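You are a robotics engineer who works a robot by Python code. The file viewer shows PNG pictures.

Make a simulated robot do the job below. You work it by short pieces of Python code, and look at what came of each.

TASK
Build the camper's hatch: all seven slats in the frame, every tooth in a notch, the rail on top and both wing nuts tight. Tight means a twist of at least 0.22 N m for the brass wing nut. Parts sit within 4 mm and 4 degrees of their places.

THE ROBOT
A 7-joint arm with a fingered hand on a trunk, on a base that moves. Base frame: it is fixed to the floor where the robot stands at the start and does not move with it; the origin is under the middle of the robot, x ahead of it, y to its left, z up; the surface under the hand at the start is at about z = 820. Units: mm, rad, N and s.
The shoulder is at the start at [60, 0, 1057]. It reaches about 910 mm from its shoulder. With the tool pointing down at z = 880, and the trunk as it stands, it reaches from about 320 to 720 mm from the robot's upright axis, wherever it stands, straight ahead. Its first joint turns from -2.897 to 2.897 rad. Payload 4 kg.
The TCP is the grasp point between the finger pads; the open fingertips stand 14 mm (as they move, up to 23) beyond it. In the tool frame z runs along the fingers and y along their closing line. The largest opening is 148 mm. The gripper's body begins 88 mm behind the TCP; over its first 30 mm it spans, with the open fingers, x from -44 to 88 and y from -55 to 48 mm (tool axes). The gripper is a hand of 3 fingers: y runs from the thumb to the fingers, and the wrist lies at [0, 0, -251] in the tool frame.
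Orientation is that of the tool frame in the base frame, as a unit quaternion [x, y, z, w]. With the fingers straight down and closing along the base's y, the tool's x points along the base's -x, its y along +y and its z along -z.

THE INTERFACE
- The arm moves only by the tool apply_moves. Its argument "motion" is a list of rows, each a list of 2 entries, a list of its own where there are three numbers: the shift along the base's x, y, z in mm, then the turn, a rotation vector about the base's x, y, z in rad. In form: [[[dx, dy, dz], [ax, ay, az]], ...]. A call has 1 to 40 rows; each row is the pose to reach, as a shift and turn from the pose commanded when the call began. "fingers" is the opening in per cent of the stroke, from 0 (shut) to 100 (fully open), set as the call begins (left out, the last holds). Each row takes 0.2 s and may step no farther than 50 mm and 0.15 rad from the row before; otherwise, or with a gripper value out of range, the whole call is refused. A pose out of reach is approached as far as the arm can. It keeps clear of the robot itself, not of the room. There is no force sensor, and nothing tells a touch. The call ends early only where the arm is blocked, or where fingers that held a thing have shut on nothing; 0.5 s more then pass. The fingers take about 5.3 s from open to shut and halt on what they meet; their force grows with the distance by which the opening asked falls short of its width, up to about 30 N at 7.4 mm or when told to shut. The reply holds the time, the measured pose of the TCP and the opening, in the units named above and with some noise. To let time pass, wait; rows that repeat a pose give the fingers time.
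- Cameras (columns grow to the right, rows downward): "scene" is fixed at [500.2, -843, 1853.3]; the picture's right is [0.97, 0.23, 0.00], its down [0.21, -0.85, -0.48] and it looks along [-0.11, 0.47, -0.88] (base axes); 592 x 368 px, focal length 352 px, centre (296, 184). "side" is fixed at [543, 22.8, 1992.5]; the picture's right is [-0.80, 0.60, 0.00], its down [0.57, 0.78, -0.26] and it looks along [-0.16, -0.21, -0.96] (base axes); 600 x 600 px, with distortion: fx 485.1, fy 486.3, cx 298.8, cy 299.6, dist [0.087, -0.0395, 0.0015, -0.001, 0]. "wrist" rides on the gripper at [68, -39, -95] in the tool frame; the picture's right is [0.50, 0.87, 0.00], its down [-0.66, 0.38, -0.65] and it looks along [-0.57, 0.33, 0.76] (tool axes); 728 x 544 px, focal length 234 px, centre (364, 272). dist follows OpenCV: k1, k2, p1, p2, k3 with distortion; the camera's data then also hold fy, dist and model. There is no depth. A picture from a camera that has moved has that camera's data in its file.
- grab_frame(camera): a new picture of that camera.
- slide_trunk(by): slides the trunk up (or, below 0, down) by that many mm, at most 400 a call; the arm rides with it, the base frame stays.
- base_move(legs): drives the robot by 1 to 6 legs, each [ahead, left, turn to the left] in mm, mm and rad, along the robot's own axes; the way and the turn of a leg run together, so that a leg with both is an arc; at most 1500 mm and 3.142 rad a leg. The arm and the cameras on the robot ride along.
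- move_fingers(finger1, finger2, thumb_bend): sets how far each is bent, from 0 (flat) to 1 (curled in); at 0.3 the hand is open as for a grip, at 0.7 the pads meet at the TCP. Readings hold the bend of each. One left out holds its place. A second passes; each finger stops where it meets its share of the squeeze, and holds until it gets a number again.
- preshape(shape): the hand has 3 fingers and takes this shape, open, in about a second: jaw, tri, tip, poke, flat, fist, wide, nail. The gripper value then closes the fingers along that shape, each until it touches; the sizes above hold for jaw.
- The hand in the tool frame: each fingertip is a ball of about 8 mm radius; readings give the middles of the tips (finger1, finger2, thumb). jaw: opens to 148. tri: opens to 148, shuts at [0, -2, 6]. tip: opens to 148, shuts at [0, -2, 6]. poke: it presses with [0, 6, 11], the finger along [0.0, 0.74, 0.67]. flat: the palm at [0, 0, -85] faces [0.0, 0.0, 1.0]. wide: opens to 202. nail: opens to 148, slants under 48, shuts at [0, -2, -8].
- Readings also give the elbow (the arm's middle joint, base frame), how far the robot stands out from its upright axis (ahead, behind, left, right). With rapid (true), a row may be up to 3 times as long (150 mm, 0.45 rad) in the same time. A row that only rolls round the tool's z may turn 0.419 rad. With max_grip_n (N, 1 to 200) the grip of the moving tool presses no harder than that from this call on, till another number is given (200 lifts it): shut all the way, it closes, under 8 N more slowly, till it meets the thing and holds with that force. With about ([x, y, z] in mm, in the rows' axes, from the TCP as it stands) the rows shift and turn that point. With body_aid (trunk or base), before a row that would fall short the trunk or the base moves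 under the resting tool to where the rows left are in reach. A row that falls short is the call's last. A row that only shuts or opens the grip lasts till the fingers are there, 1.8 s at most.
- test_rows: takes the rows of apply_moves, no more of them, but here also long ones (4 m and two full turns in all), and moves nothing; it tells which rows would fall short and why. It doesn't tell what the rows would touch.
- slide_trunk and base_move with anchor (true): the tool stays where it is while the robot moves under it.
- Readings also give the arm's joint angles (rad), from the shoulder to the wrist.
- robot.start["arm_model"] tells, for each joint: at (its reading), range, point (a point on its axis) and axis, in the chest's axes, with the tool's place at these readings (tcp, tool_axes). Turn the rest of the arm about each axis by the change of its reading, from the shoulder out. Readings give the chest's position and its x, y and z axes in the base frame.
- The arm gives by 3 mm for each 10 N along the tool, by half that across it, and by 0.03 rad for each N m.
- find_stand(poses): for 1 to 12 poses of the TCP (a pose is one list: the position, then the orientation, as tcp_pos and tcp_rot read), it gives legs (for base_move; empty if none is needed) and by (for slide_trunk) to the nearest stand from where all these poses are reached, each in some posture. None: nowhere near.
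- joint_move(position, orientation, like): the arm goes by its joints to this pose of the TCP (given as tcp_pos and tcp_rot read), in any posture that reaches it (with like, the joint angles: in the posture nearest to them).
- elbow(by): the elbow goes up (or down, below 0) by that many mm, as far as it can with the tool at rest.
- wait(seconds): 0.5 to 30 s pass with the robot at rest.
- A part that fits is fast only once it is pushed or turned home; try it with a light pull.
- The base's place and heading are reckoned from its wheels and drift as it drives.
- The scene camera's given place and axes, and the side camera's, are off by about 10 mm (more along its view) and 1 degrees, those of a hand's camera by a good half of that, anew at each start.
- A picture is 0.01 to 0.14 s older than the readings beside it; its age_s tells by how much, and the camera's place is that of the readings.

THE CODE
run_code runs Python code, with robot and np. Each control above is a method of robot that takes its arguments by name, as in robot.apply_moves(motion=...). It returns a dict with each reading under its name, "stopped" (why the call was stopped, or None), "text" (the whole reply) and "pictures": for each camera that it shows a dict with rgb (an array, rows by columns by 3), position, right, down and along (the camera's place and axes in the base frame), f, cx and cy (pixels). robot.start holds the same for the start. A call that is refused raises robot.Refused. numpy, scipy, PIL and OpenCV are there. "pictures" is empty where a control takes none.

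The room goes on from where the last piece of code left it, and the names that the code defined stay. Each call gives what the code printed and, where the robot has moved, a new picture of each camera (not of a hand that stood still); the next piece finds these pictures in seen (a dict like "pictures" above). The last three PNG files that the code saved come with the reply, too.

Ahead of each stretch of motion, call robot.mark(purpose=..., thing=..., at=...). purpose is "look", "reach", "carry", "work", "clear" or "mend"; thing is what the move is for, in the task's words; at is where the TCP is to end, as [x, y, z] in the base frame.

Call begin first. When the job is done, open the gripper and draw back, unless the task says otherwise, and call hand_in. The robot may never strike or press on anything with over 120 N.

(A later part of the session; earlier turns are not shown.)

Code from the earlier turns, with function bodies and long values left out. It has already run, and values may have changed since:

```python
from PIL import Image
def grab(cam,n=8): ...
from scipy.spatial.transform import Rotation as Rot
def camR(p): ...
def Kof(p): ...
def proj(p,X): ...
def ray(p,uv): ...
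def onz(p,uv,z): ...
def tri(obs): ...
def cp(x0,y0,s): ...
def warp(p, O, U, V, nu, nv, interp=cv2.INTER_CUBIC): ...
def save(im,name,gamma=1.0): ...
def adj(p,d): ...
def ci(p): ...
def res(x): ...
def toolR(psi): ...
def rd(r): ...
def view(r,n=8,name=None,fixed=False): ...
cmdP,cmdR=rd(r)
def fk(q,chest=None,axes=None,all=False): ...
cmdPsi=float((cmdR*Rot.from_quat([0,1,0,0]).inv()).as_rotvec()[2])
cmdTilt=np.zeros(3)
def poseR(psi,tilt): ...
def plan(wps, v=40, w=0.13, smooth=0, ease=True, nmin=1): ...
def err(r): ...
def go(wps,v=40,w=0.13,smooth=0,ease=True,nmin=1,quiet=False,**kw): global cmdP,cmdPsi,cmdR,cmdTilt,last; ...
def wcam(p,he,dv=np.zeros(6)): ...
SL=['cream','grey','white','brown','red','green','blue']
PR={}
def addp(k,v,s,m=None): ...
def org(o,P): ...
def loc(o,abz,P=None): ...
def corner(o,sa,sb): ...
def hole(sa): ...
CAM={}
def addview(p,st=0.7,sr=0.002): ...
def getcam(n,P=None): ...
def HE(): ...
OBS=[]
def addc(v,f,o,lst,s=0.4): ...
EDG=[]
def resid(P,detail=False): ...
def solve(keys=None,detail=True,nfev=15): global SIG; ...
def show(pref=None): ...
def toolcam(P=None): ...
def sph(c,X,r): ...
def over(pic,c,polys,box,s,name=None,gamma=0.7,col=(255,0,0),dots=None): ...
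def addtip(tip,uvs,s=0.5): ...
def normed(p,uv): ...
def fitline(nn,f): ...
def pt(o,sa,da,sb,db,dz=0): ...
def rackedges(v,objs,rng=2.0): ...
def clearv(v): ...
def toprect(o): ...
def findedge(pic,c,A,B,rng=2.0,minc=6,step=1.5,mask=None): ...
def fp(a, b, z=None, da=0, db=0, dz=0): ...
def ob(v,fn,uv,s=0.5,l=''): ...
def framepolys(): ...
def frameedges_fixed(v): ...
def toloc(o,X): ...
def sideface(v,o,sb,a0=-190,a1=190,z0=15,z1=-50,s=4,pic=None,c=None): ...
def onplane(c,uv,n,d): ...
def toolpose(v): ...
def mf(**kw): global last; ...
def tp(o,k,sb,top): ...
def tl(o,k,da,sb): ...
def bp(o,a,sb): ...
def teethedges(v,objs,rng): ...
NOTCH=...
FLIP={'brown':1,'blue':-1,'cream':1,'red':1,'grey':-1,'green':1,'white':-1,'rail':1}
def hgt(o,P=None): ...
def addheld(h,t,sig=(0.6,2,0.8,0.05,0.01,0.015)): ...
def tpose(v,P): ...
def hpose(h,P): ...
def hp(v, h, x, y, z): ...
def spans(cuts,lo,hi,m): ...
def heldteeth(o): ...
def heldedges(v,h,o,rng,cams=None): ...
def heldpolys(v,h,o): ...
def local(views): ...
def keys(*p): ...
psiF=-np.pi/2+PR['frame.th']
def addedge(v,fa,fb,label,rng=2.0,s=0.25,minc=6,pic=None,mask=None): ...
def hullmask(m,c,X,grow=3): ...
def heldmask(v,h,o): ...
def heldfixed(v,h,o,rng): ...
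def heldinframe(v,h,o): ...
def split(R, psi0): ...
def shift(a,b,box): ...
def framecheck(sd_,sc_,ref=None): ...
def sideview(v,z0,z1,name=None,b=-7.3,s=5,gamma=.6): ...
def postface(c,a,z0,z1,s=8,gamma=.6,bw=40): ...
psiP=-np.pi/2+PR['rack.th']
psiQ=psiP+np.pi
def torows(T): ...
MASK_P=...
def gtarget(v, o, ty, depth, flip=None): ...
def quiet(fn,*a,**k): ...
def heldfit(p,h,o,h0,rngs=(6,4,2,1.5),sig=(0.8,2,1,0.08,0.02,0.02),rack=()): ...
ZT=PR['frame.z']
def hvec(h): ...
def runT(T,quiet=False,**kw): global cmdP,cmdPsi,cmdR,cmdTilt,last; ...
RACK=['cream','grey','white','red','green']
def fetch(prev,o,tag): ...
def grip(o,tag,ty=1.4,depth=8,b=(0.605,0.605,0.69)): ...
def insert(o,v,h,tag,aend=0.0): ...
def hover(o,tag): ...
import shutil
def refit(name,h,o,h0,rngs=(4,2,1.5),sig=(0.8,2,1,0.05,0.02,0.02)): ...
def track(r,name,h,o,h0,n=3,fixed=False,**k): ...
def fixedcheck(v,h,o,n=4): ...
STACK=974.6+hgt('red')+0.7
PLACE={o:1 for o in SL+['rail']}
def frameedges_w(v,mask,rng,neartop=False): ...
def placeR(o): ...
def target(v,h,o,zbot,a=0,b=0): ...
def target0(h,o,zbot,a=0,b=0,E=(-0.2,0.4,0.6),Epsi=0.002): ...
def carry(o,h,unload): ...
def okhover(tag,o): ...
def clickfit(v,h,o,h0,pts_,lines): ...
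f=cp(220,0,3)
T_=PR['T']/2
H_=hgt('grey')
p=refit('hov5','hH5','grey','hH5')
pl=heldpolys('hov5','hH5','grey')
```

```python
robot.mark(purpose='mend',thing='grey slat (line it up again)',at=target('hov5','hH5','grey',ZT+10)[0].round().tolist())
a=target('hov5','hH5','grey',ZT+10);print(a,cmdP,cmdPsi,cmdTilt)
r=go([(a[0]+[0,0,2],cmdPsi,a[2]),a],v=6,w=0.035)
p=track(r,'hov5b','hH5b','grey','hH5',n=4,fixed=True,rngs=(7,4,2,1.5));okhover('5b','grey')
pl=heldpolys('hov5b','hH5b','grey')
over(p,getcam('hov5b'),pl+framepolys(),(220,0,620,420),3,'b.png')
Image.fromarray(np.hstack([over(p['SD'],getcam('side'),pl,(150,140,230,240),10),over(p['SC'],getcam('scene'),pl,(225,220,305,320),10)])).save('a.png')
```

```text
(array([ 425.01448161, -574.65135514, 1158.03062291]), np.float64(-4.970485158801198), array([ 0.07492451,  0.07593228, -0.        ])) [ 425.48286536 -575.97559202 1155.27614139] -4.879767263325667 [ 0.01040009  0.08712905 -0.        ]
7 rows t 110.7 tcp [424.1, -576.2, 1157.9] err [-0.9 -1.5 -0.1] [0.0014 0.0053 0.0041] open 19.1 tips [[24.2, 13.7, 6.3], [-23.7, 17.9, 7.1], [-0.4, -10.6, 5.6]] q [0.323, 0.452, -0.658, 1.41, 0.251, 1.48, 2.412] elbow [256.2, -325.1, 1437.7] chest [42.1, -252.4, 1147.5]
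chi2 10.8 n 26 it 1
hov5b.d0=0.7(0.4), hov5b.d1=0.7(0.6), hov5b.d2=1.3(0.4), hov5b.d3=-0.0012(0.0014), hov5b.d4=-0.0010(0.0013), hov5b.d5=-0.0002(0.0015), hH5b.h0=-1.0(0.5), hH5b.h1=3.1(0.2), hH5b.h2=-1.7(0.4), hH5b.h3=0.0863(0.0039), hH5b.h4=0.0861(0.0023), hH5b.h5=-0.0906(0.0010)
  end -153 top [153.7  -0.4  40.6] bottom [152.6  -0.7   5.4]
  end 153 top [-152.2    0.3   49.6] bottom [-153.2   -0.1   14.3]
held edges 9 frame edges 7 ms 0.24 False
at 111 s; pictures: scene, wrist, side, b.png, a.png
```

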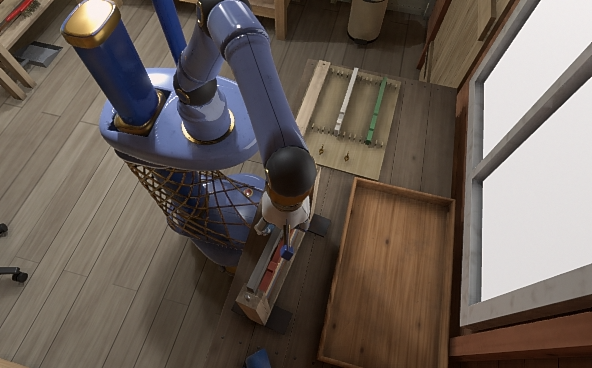

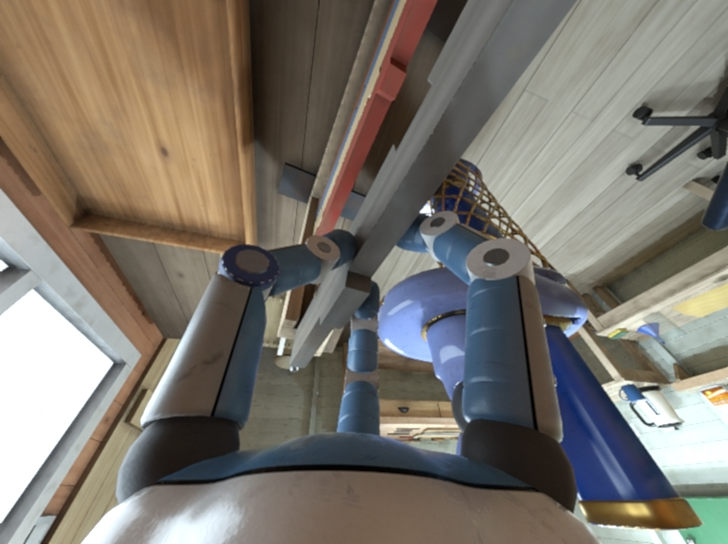

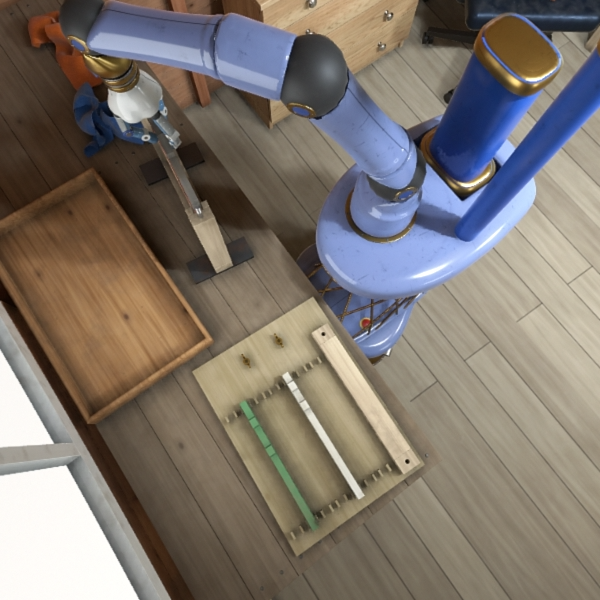

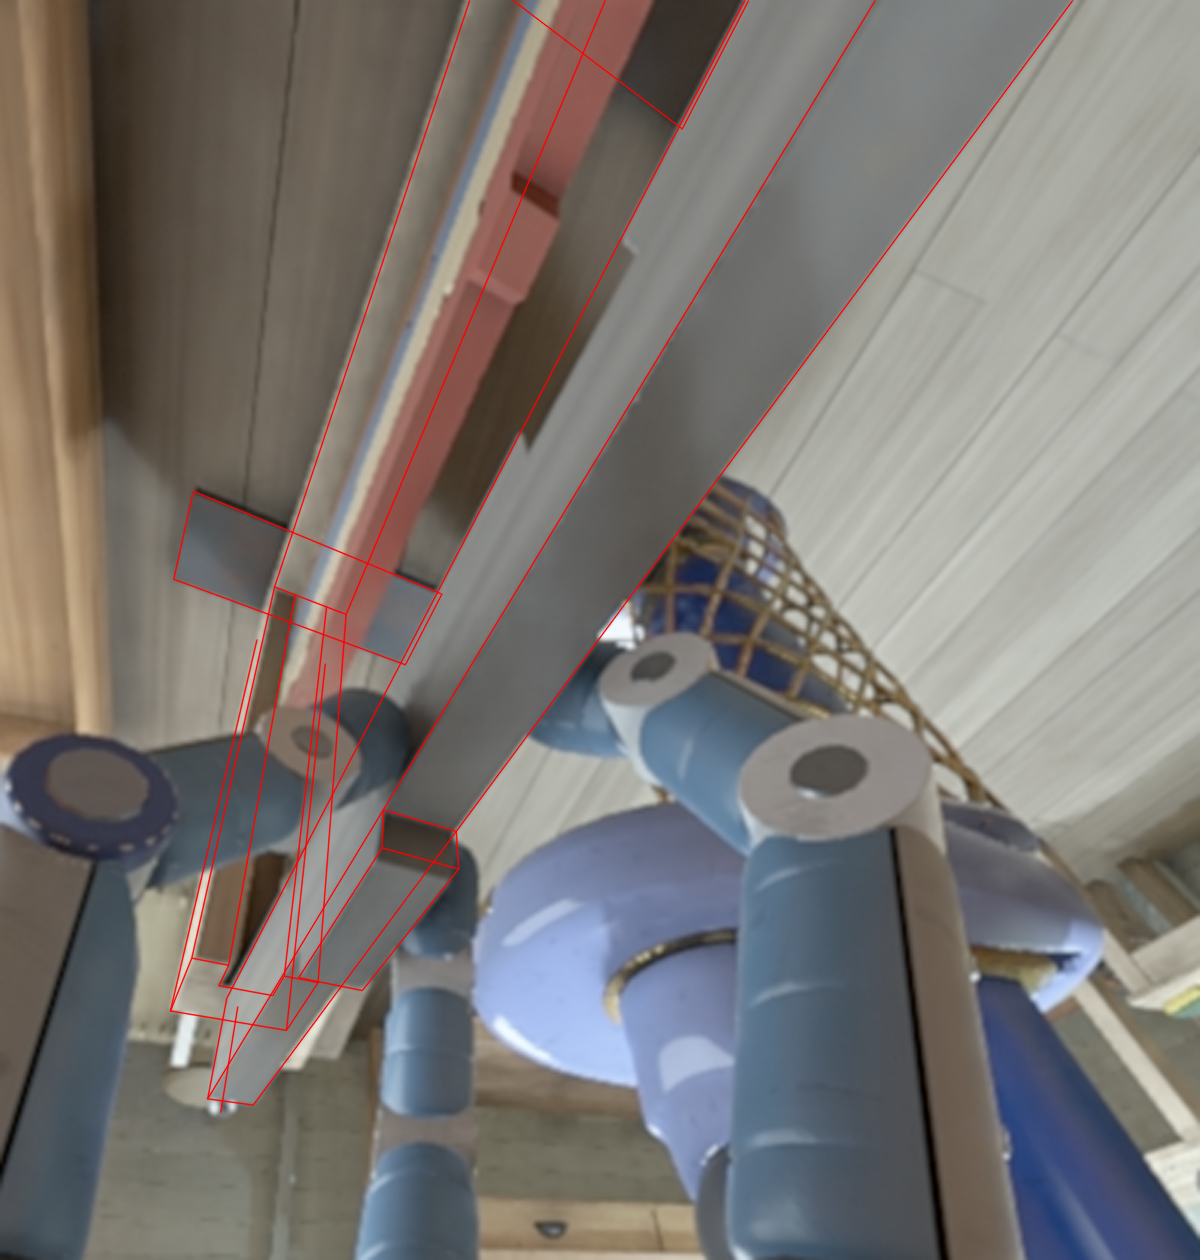

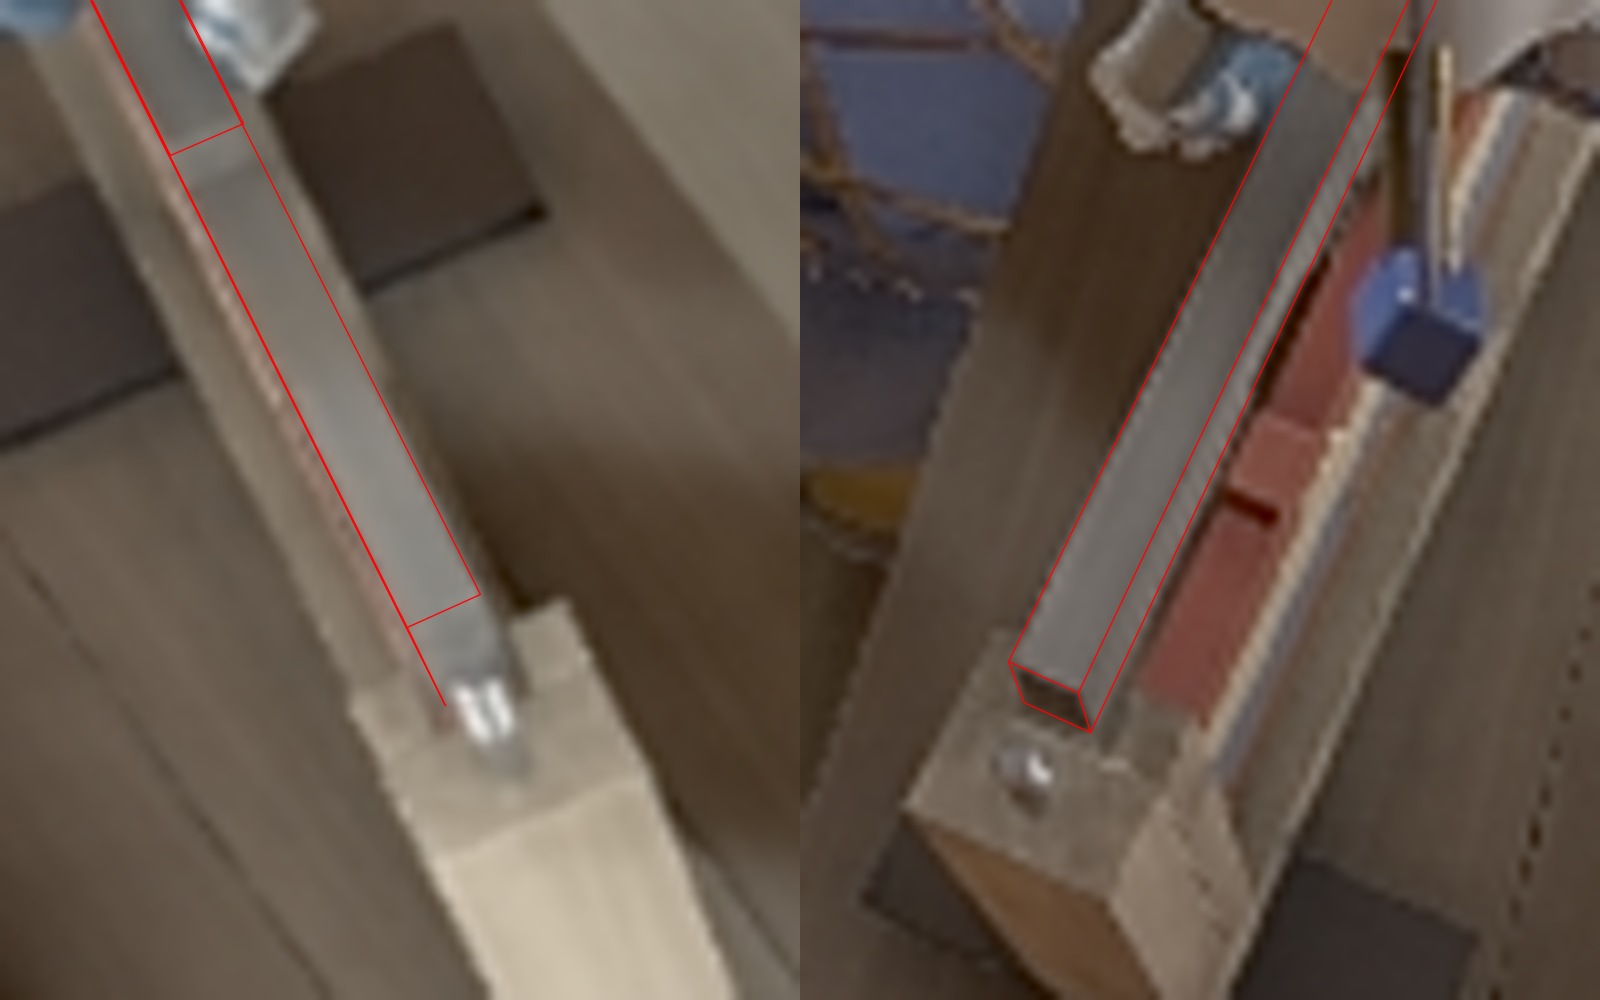

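```python
robot.mark(purpose='carry',thing='grey slat',at=target('hov5b','hH5b','grey',STACK)[0].round().tolist())
p=insert('grey','hov5b','hH5b','5',-0.5)
if p['name']=='seat5': sideview('seat5',STACK+55,STACK-45,'a.png',b=7.3)
```

```text
6 rows t 112.3 tcp [424.3, -575.8, 1138.3] err [-0.7 -0.5  2.1] [ 0.0028 -0.0014  0.0026] open 19.1 tips [[24.2, 13.7, 6.3], [-23.7, 17.9, 7.1], [-0.4, -10.6, 5.6]] q [0.347, 0.469, -0.648, 1.452, 0.29, 1.435, 2.381] elbow [260.0, -332.9, 1434.7] chest [41.8, -252.3, 1147.5]
chi2 4.3 n 23 it 1
ent5.d0=0.2(0.3), ent5.d1=-0.2(0.6), ent5.d2=-0.3(0.4), ent5.d3=-0.0020(0.0015), ent5.d4=0.0003(0.0012), ent5.d5=-0.0000(0.0015), hE5.h0=-1.1(0.5), hE5.h1=3.1(0.2), hE5.h2=-1.7(0.5), hE5.h3=0.0847(0.0038), hE5.h4=0.0870(0.0042), hE5.h5=-0.0914(0.0012)
  end -153 top [153.3  -0.3  24. ] bottom [153.3  -0.1 -11.3]
  end 153 top [-152.7   -0.5   23.7] bottom [-152.7   -0.3  -11.5]
8 rows t 114.4 tcp [425.2, -577.2, 1039.8] err [-0.6 -0.9  1.2] [ 0.0029 -0.0051  0.002 ] open 18.3 tips [[21.8, 13.8, 7.4], [-25.1, 18.8, 6.9], [-0.1, -11.4, 6.3]] q [0.358, 0.567, -0.613, 1.621, 0.358, 1.189, 2.321] chest [41.5, -252.3, 1147.5]
chi2 15.6 n 27 it 1
seat5.d0=0.1(0.2), seat5.d1=0.1(0.5), seat5.d2=-0.0(0.6), seat5.d3=-0.0002(0.0017), seat5.d4=0.0006(0.0011), seat5.d5=0.0010(0.0014), hS5.h0=-2.2(0.5), hS5.h1=4.0(0.2), hS5.h2=-1.9(0.4), hS5.h3=0.0846(0.0038), hS5.h4=0.1032(0.0031), hS5.h5=-0.0969(0.0011)
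  end -153 top [153.4  -1.2 -76. ] bottom [ 152.9   -1.1 -111.3]
  end 153 top [-152.6    0.8  -71.9] bottom [-153.     0.9 -107.1]
stack expected -107.7
side nearfoot (array([-0.02, -0.  ]), 1.0) scene farpost (array([0.08, 0.1 ]), 0.94) scene nearfoot (array([0.17, 0.08]), 0.99)
at 114 s; pictures: scene, wrist, side, a.png
```

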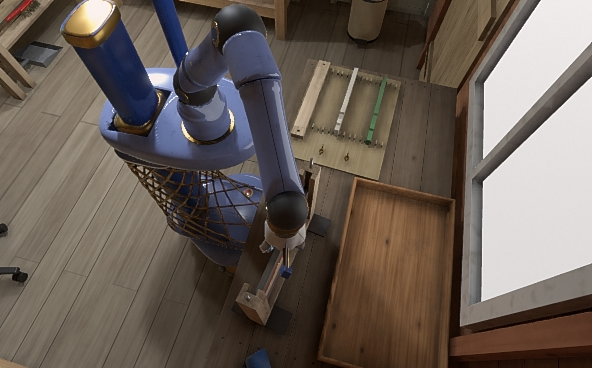

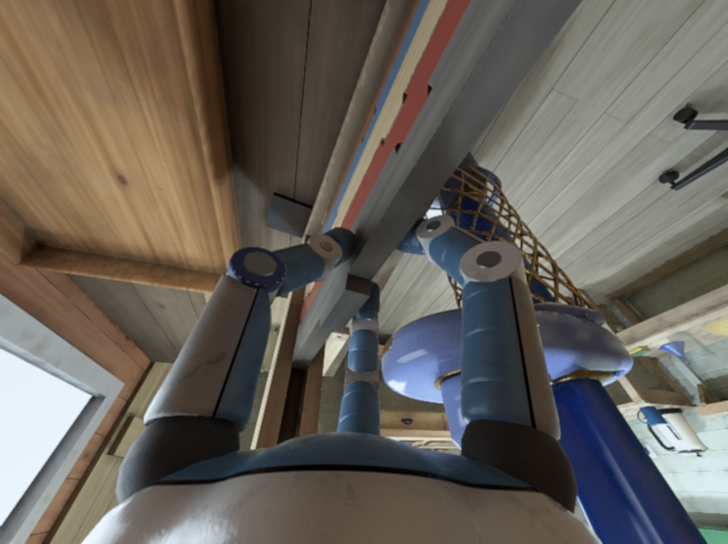

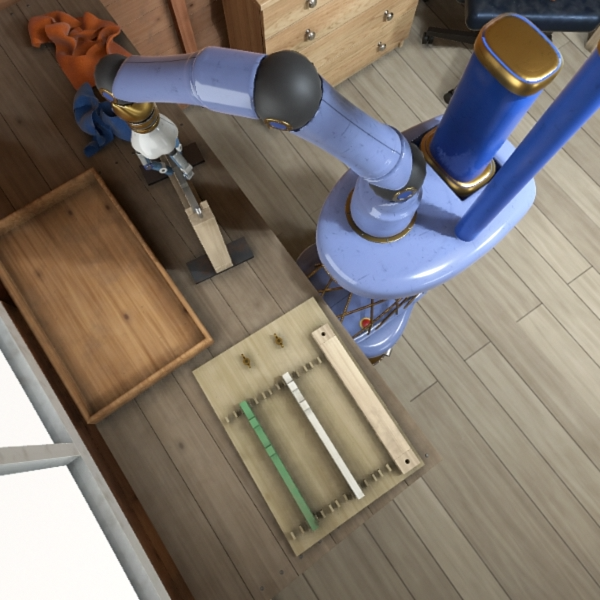

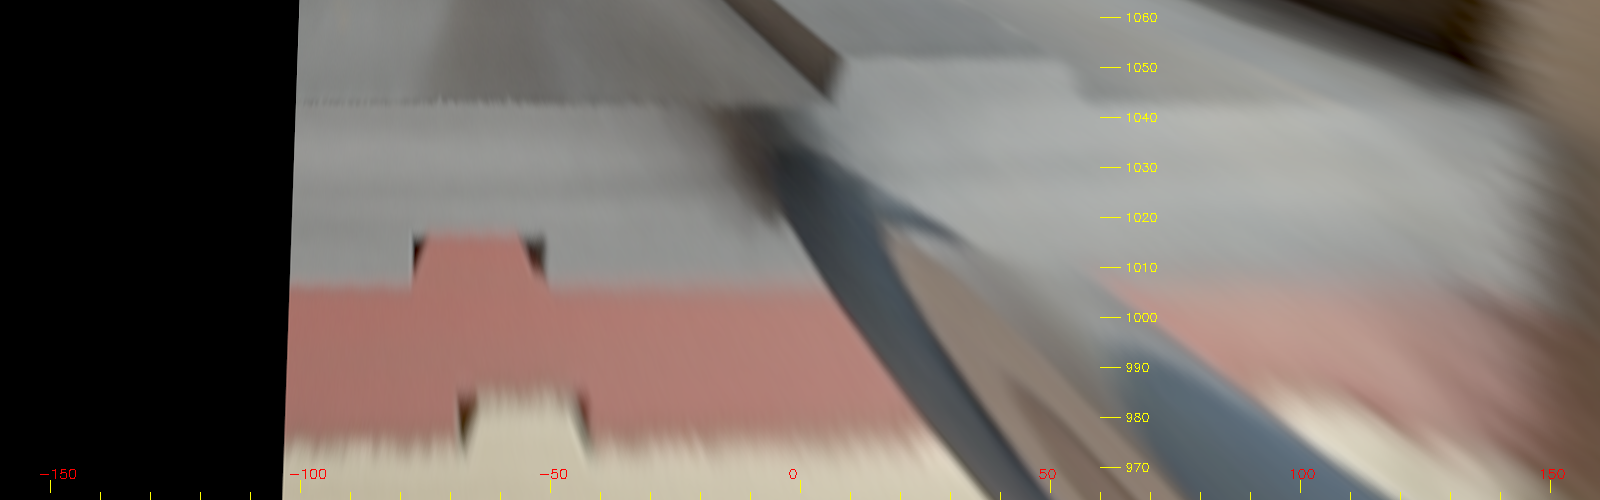

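```python
STACK=1007.8+hgt('grey')+0.5
def fetch(prev,o,tag):
    robot.mark(purpose='clear',thing=prev+' slat',at=[426,-575,1190])
    mf(finger1=0.55,finger2=0.55,thumb_bend=0.635)
    g=loc(o,[0,-FLIP[o]*1.2,0]);z1=max(cmdP[2]+70,1100);pf=psiF-(np.pi if PLACE[prev]<0 else 0)
    up=[(cmdP+[0,0,35],None),([cmdP[0]+1,cmdP[1],min(z1,1185)],pf,[0,0,0])]
    if FLIP[o]<0: wps=up+[([435,-560,1205],psiF+0.15),([470,-330,1205],-0.6),([g[0]-5,g[1]-40,1010],psiQ-0.15),([g[0],g[1],945],psiQ),(g+[0,0,30],psiQ)]
    elif PLACE[prev]<0: wps=up+[([435,-560,1205],pf+0.15),([500,-330,1205],-0.6-np.pi),([g[0]-15,g[1]-40,1010],psiP-0.15),([g[0],g[1],945],psiP),(g+[0,0,30],psiP)]
    else: wps=up+[([428,-555,1205],psiF),([440+(g[0]-420)*.35,-330,1205],-1.7),([g[0],g[1]-30,990],psiP),([g[0],g[1],935],psiP),(g+[0,0,30],psiP)]
    T=plan(wps,46,0.14,70);tr=robot.test_rows(motion=torows(T))['text']
    assert tr.startswith('every'),tr
    robot.mark(purpose='reach',thing=o+' slat',at=(g-[0,0,2]).round().tolist())
    r=runT(T)
    p=view(r,4,'pre'+tag);p['mask']=MASK_P;addview(p,1.0);v=p['name']
    for rng in(4,1.5):
        clearv(v);rackedges(v,[o,'rail'],rng);teethedges(v,[o],rng)
        with local([v]): solve(keys(v+'.'),detail=rng<2)
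    show(v)
    over(p,getcam(v),[toprect(k) for k in RACK+['rail']],(0,0,728,440),2.2,'b.png');return p
p=fetch('grey','green','6')
assert max(abs(PR['pre6.d%d'%i]) for i in range(3))<3
p=grip('green','6',ty=1.3,depth=10.5,b=(0.607,0.607,0.69))
```

```text
t 115.6 tcp [425.1, -576.6, 1039.8] err [-0.7 -0.3  1.2] [ 0.003  -0.0052  0.0048] open 35.0 bend [0.55, 0.55, 0.63] tips [[31.6, 18.4, 6.1], [-30.9, 18.7, 6.6], [-0.7, -20.8, 5.6]] 
29 rows t 121.9 tcp [607.3, 50.3, 887.5] err [-0.3  1.7 -0.4] [ 0.      0.     -0.0004] open 34.8 tips [[31.6, 18.4, 6.1], [-30.8, 17.7, 6.4], [-0.7, -20.8, 5.6]] q [-0.457, 1.016, 0.15, 1.175, -0.154, 0.962, 0.689] chest [41.8, -252.1, 1147.5]
chi2 14.3 n 18 it 6
chi2 14.4 n 19 it 1
edge pre6 ('tooth', 't.green01', 1) [1.23]
pre6.d0=0.1(0.1), pre6.d1=-0.4(0.3), pre6.d2=1.1(0.3), pre6.d3=-0.0009(0.0015), pre6.d4=0.0001(0.0011), pre6.d5=0.0020(0.0007)
5 rows t 123.2 tcp [608.0, 48.3, 853.1] err [0.2 1.1 0.3] [-0.0009  0.0001  0.0003] open 34.8 tips [[31.6, 18.4, 6.1], [-30.8, 17.7, 6.4], [-0.7, -20.8, 5.6]] q [-0.459, 1.075, 0.141, 1.173, -0.157, 0.904, 0.689] elbow [380.3, -110.1, 1274.2] chest [41.9, -252.1, 1147.5]
t 124.4 tcp [608.1, 48.3, 853.1] err [0.3 1.1 0.3] [-0.0009  0.0001  0.0003] open 18.8 bend [0.6, 0.6, 0.68] tips [[22.3, 14.1, 6.0], [-23.0, 15.5, 6.1], [0.0, -10.7, 6.1]] 
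chi2 20.4 n 25 it 0
g6.d0=1.0(0.3), g6.d1=-0.1(0.6), g6.d2=1.3(0.3), g6.d3=0.0003(0.0014), g6.d4=0.0027(0.0018), g6.d5=-0.0002(0.0013), h6.h0=0.3(0.5), h6.h1=2.2(0.2), h6.h2=-3.7(0.4), h6.h3=0.0296(0.0044), h6.h4=-0.0001(0.0022), h6.h5=0.0005(0.0010)
at 124 s; pictures: scene, wrist, side, b.png, a.png
```

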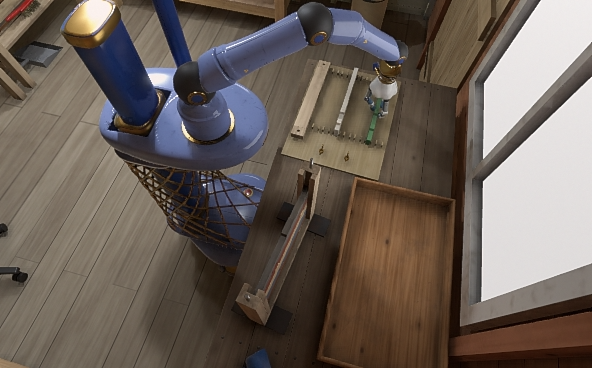

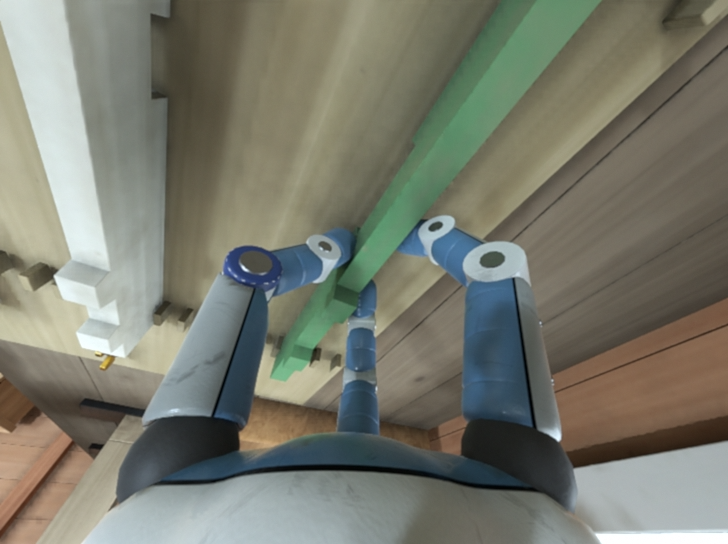

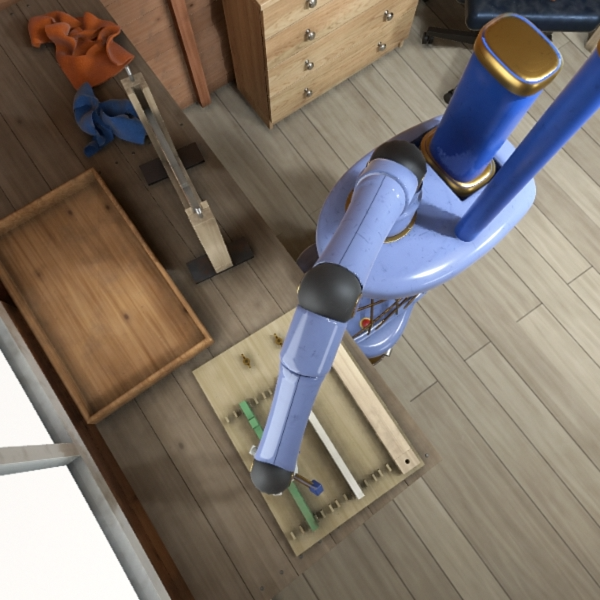

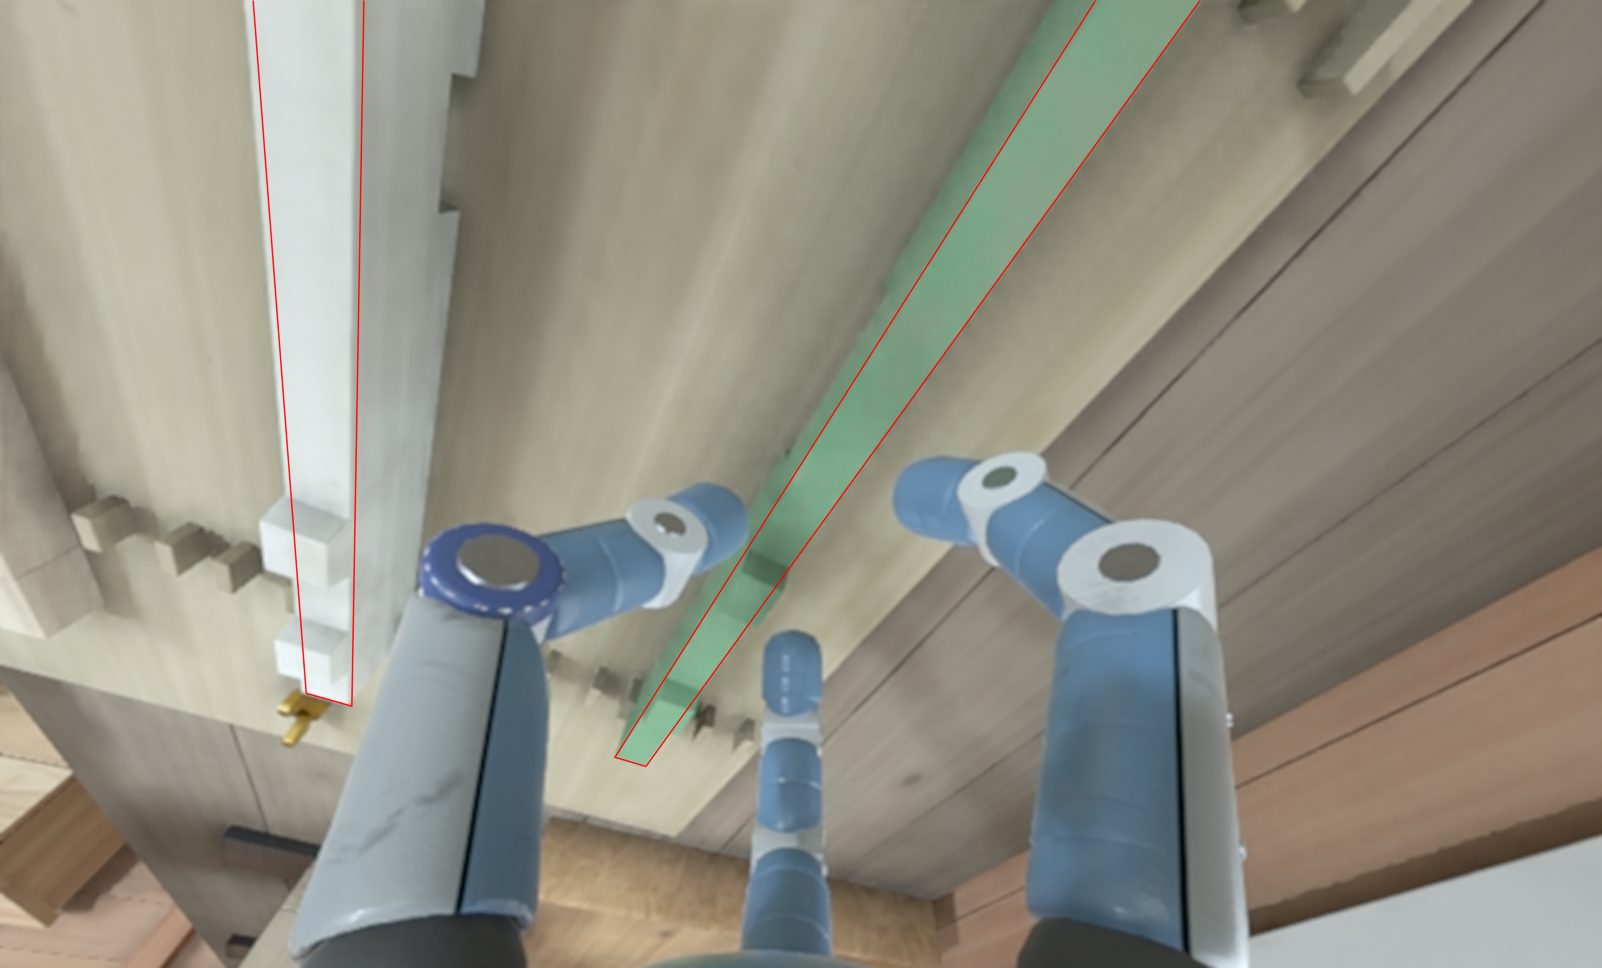

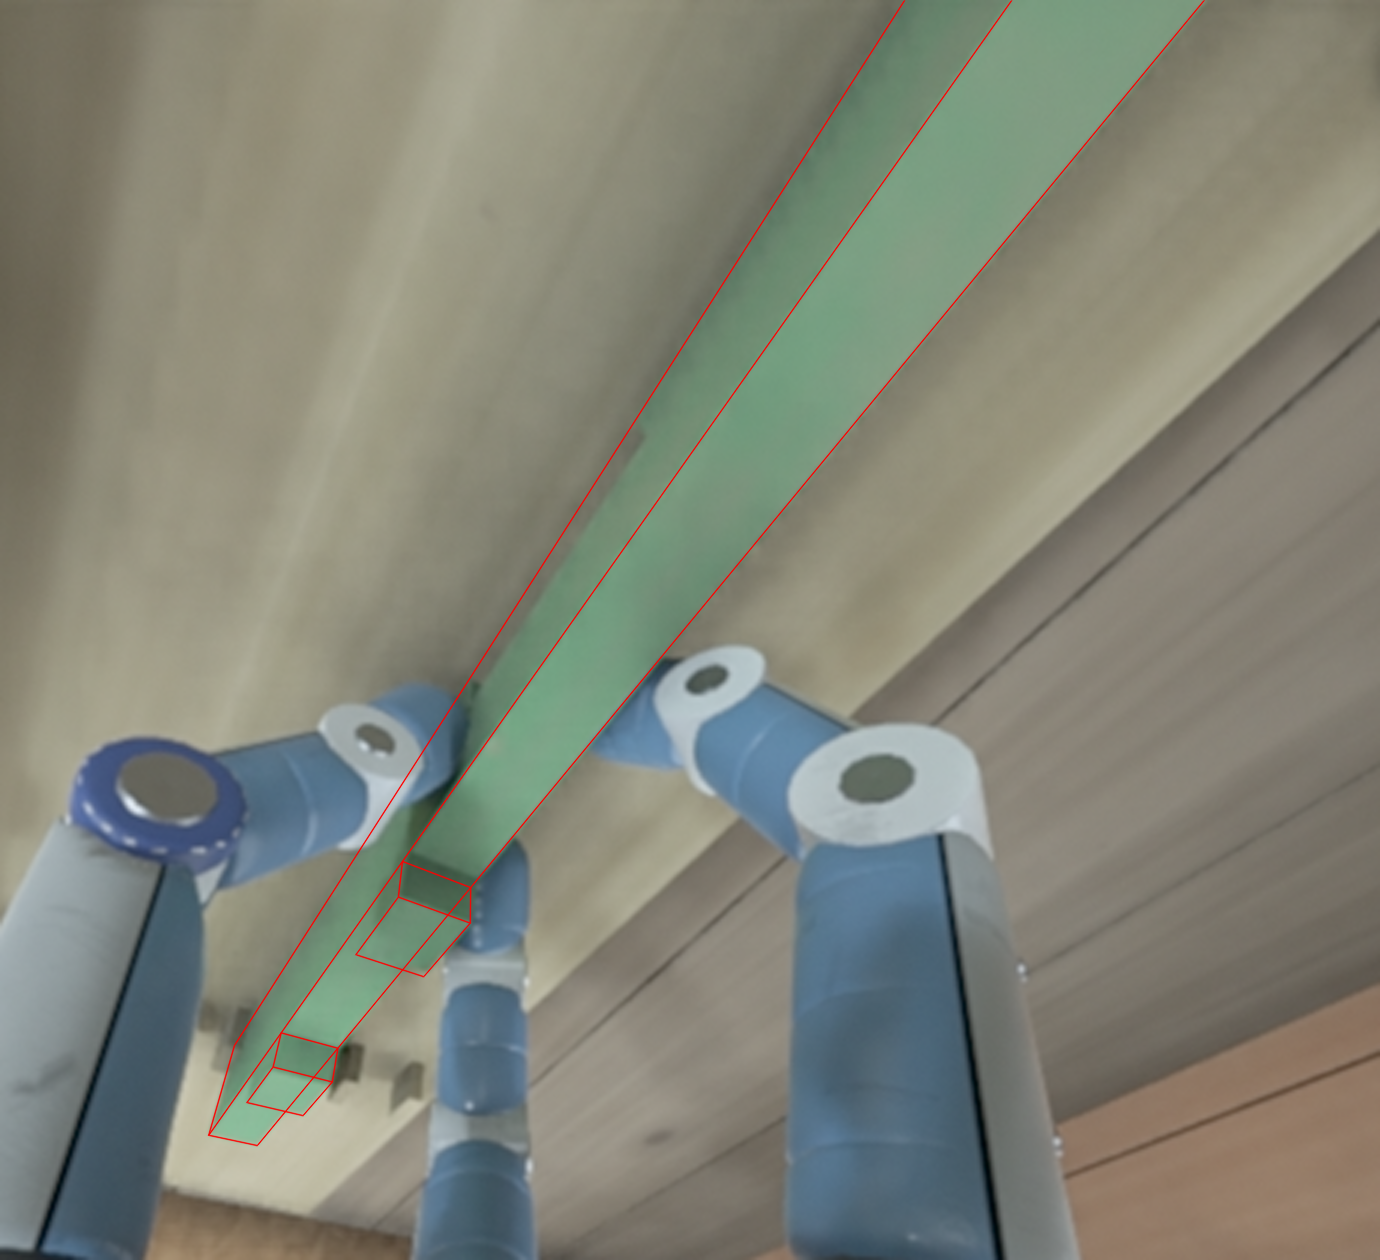

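```python
def carry(o,h,unload):
    hv=target0(h,o,ZT+15);hi=target0(h,o,ZT+64);mid=target0(h,o,ZT+42)
    robot.mark(purpose='carry',thing=o+' slat',at=target0(h,o,STACK)[0].round().tolist())
    g=cmdP+unload;up=[(g+[0,0,3],None),(g+[0,0,60],None),(g+[0,0,110],None)]
    if FLIP[o]<0: wps=up+[([(g[0]+505)/2,-30,1120],cmdPsi-1.1),([505,-170,1220],-0.75),([465,-430,1220],psiF+0.15),hi,mid,hv]
    else: wps=up+[([(g[0]+480)/2,-40,1140],-1.66),([480,-180,1214],-1.69),hi,mid,hv]
    T=plan(wps,46,0.14,50);tr=robot.test_rows(motion=torows(T))['text'];assert tr.startswith('every'),tr
    return runT(T)
p=hover('green','6')
if okhover('6','green'): p=insert('green','hov6','hH6','6',-0.3)
```

```text
22 rows t 129.2 tcp [421.1, -574.6, 1156.3] err [0.8 0.4 0.4] [0.0023 0.0011 0.0054] open 18.8 tips [[21.7, 14.8, 5.5], [-22.4, 14.8, 6.3], [-0.4, -10.6, 4.4]] q [0.511, 0.291, -0.356, 1.571, 0.126, 1.279, -0.73] chest [41.3, -253.2, 1146.2]
chi2 17.7 n 27 it 1
hov6.d0=-0.0(0.4), hov6.d1=0.2(0.6), hov6.d2=0.1(0.7), hov6.d3=0.0007(0.0015), hov6.d4=-0.0005(0.0013), hov6.d5=0.0001(0.0016), hH6.h0=0.2(0.5), hH6.h1=2.3(0.2), hH6.h2=-4.8(0.4), hH6.h3=0.0537(0.0048), hH6.h4=0.0210(0.0022), hH6.h5=-0.0012(0.0010)
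  end -153 top [-152.7    1.8   41.5] bottom [-152.     1.1   12.3]
  end 153 top [153.2   0.2  48.8] bottom [153.9  -0.5  19.7]
held edges 14 frame edges 4 ms 0.63 False
at 129 s; pictures: scene, wrist, side, b.png
```

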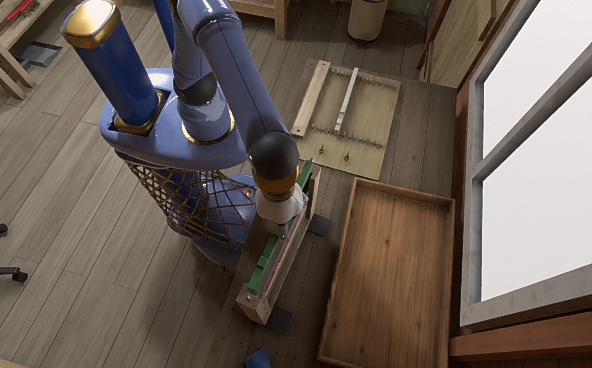

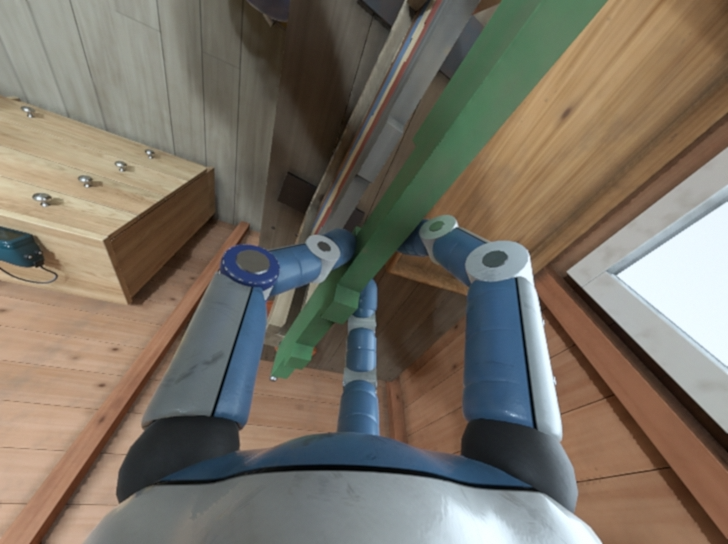

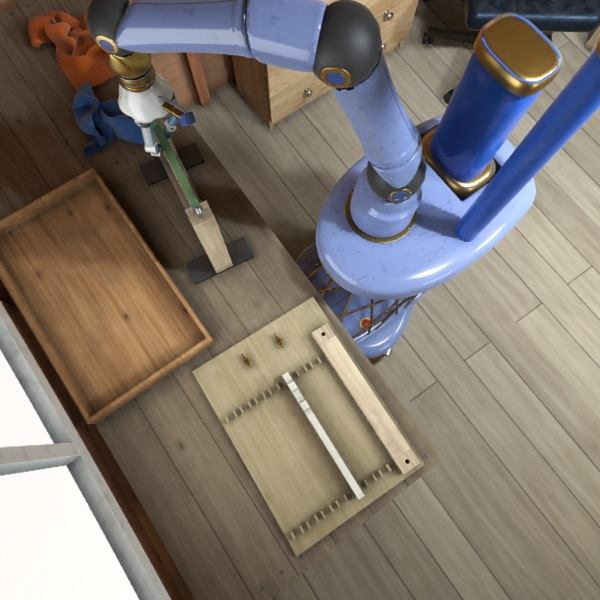

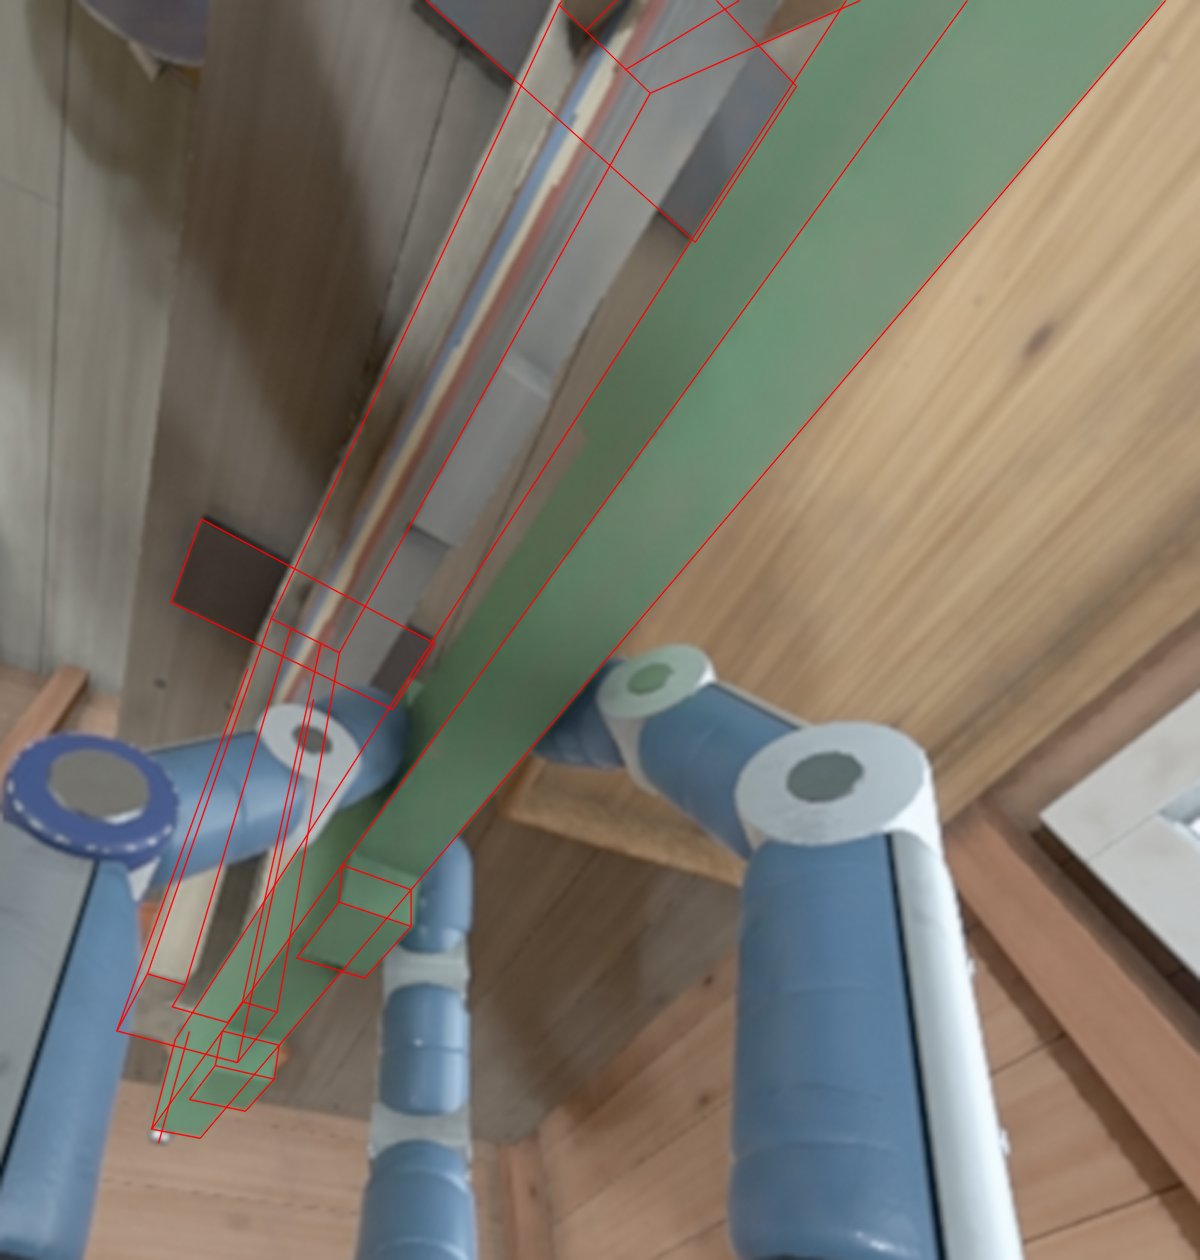

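```python
def heldedges(v,h,o,rng,cams=None):
    L=PR['L']/2;T=PR['T']/2;H=hgt(o);TH=PR['TH'];te=heldteeth(o);no=[(FLIP[o]*a,FLIP[o]*b) for a,b in NOTCH[o]]
    A=lambda p,q,l,s=.3,mc=4: addedge(v,hp(v,h,*p),hp(v,h,*q),('held',l),rng,s,mc)
    for a0,a1 in spans([(a-12,b+3) for a,b in te],-L+3,110,4):
        A((a0,T,0),(a1,T,0),'far%d'%a0);A((a0,-T,0),(a1,-T,0),'near%d'%a0,.4,5)
    for a0,a1 in spans(no,-L+5,110,4): A((a0,-T,H),(a1,-T,H),'bot%d'%a0)
    A((-L,-T+2.5,0),(-L,T-2.5,0),'end',.3)
    if not v.startswith('seat'): A((-L,-T,6),(-L,-T,H-(6 if not v.startswith('ent') else 16)),'endv',.3)
    for a,b in te:
        if b<45: A((b+2.5,-T+2,0),(b+2.5,T-2,0),'tb%d'%b,1.2,3);A((b-.5,-T+2,-TH),(b-.5,T-2,-TH),'tt%d'%b,1.2,3)
        A((a+2,T,-TH),(b-2,T,-TH),'ts%d'%b,.5)
p=refit('hov6','hH6','green','hH6');okhover('6','green')
p=insert('green','hov6','hH6','6',-0.3)
```

```text
chi2 10.8 n 28 it 1
hov6.d0=-0.0(0.4), hov6.d1=0.2(0.6), hov6.d2=0.1(0.7), hov6.d3=0.0007(0.0015), hov6.d4=-0.0005(0.0013), hov6.d5=0.0001(0.0016), hH6.h0=0.6(0.6), hH6.h1=2.2(0.2), hH6.h2=-5.0(0.4), hH6.h3=0.0524(0.0048), hH6.h4=0.0210(0.0024), hH6.h5=-0.0012(0.0011)
  end -153 top [-152.3    1.7   41.6] bottom [-151.6    1.1   12.5]
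  end 153 top [153.6   0.1  49. ] bottom [154.3  -0.6  19.9]
held edges 15 frame edges 4 ms 0.38 False
7 rows t 130.8 tcp [419.8, -576.1, 1128.4] err [ 0.4 -0.5  0.7] [ 0.0012 -0.0011  0.0035] open 18.8 tips [[21.7, 14.8, 5.5], [-22.4, 14.8, 6.3], [-0.4, -10.6, 4.4]] q [0.508, 0.283, -0.356, 1.67, 0.126, 1.15, -0.73] elbow [206.5, -325.6, 1459.6] chest [41.3, -253.3, 1146.2]
chi2 8.9 n 29 it 0
ent6.d0=0.1(0.3), ent6.d1=0.3(0.6), ent6.d2=-0.1(0.7), ent6.d3=0.0002(0.0016), ent6.d4=-0.0013(0.0013), ent6.d5=0.0006(0.0016), hE6.h0=0.8(0.6), hE6.h1=2.2(0.2), hE6.h2=-5.0(0.4), hE6.h3=0.0539(0.0047), hE6.h4=0.0211(0.0024), hE6.h5=-0.0024(0.0011)
  end -153 top [-153.5   -0.2   17.5] bottom [-153.6   -0.2  -11.7]
  end 153 top [152.4  -0.1  17.2] bottom [152.4  -0.  -12. ]
7 rows t 132.4 tcp [418.9, -575.7, 1068.5] err [-1.1 -0.2  2.8] [-0.003  -0.0052  0.0018] open 18.7 tips [[21.7, 14.8, 5.5], [-22.4, 14.8, 6.3], [-0.4, -10.6, 4.4]] q [0.518, 0.344, -0.342, 1.785, 0.157, 0.977, -0.756] chest [41.1, -253.0, 1146.3]
chi2 17.4 n 25 it 1
seat6.d0=1.2(0.2), seat6.d1=1.0(0.6), seat6.d2=-0.6(0.6), seat6.d3=0.0024(0.0017), seat6.d4=0.0001(0.0012), seat6.d5=0.0013(0.0015), hS6.h0=1.1(0.6), hS6.h1=2.2(0.2), hS6.h2=-6.0(0.4), hS6.h3=0.0828(0.0048), hS6.h4=0.0273(0.0024), hS6.h5=-0.0056(0.0012)
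  end -153 top [-152.2    0.1  -42.8] bottom [-152.    -0.6  -72. ]
  end 153 top [153.8  -0.5 -41.4] bottom [153.9  -1.2 -70.6]
stack expected -72.6
side nearfoot (array([-0.01, -0.03]), 1.0) scene farpost (array([0.09, 0.09]), 0.94) scene nearfoot (array([0.13, 0.04]), 0.99)
at 132 s; pictures: scene, wrist, side, a.png
```

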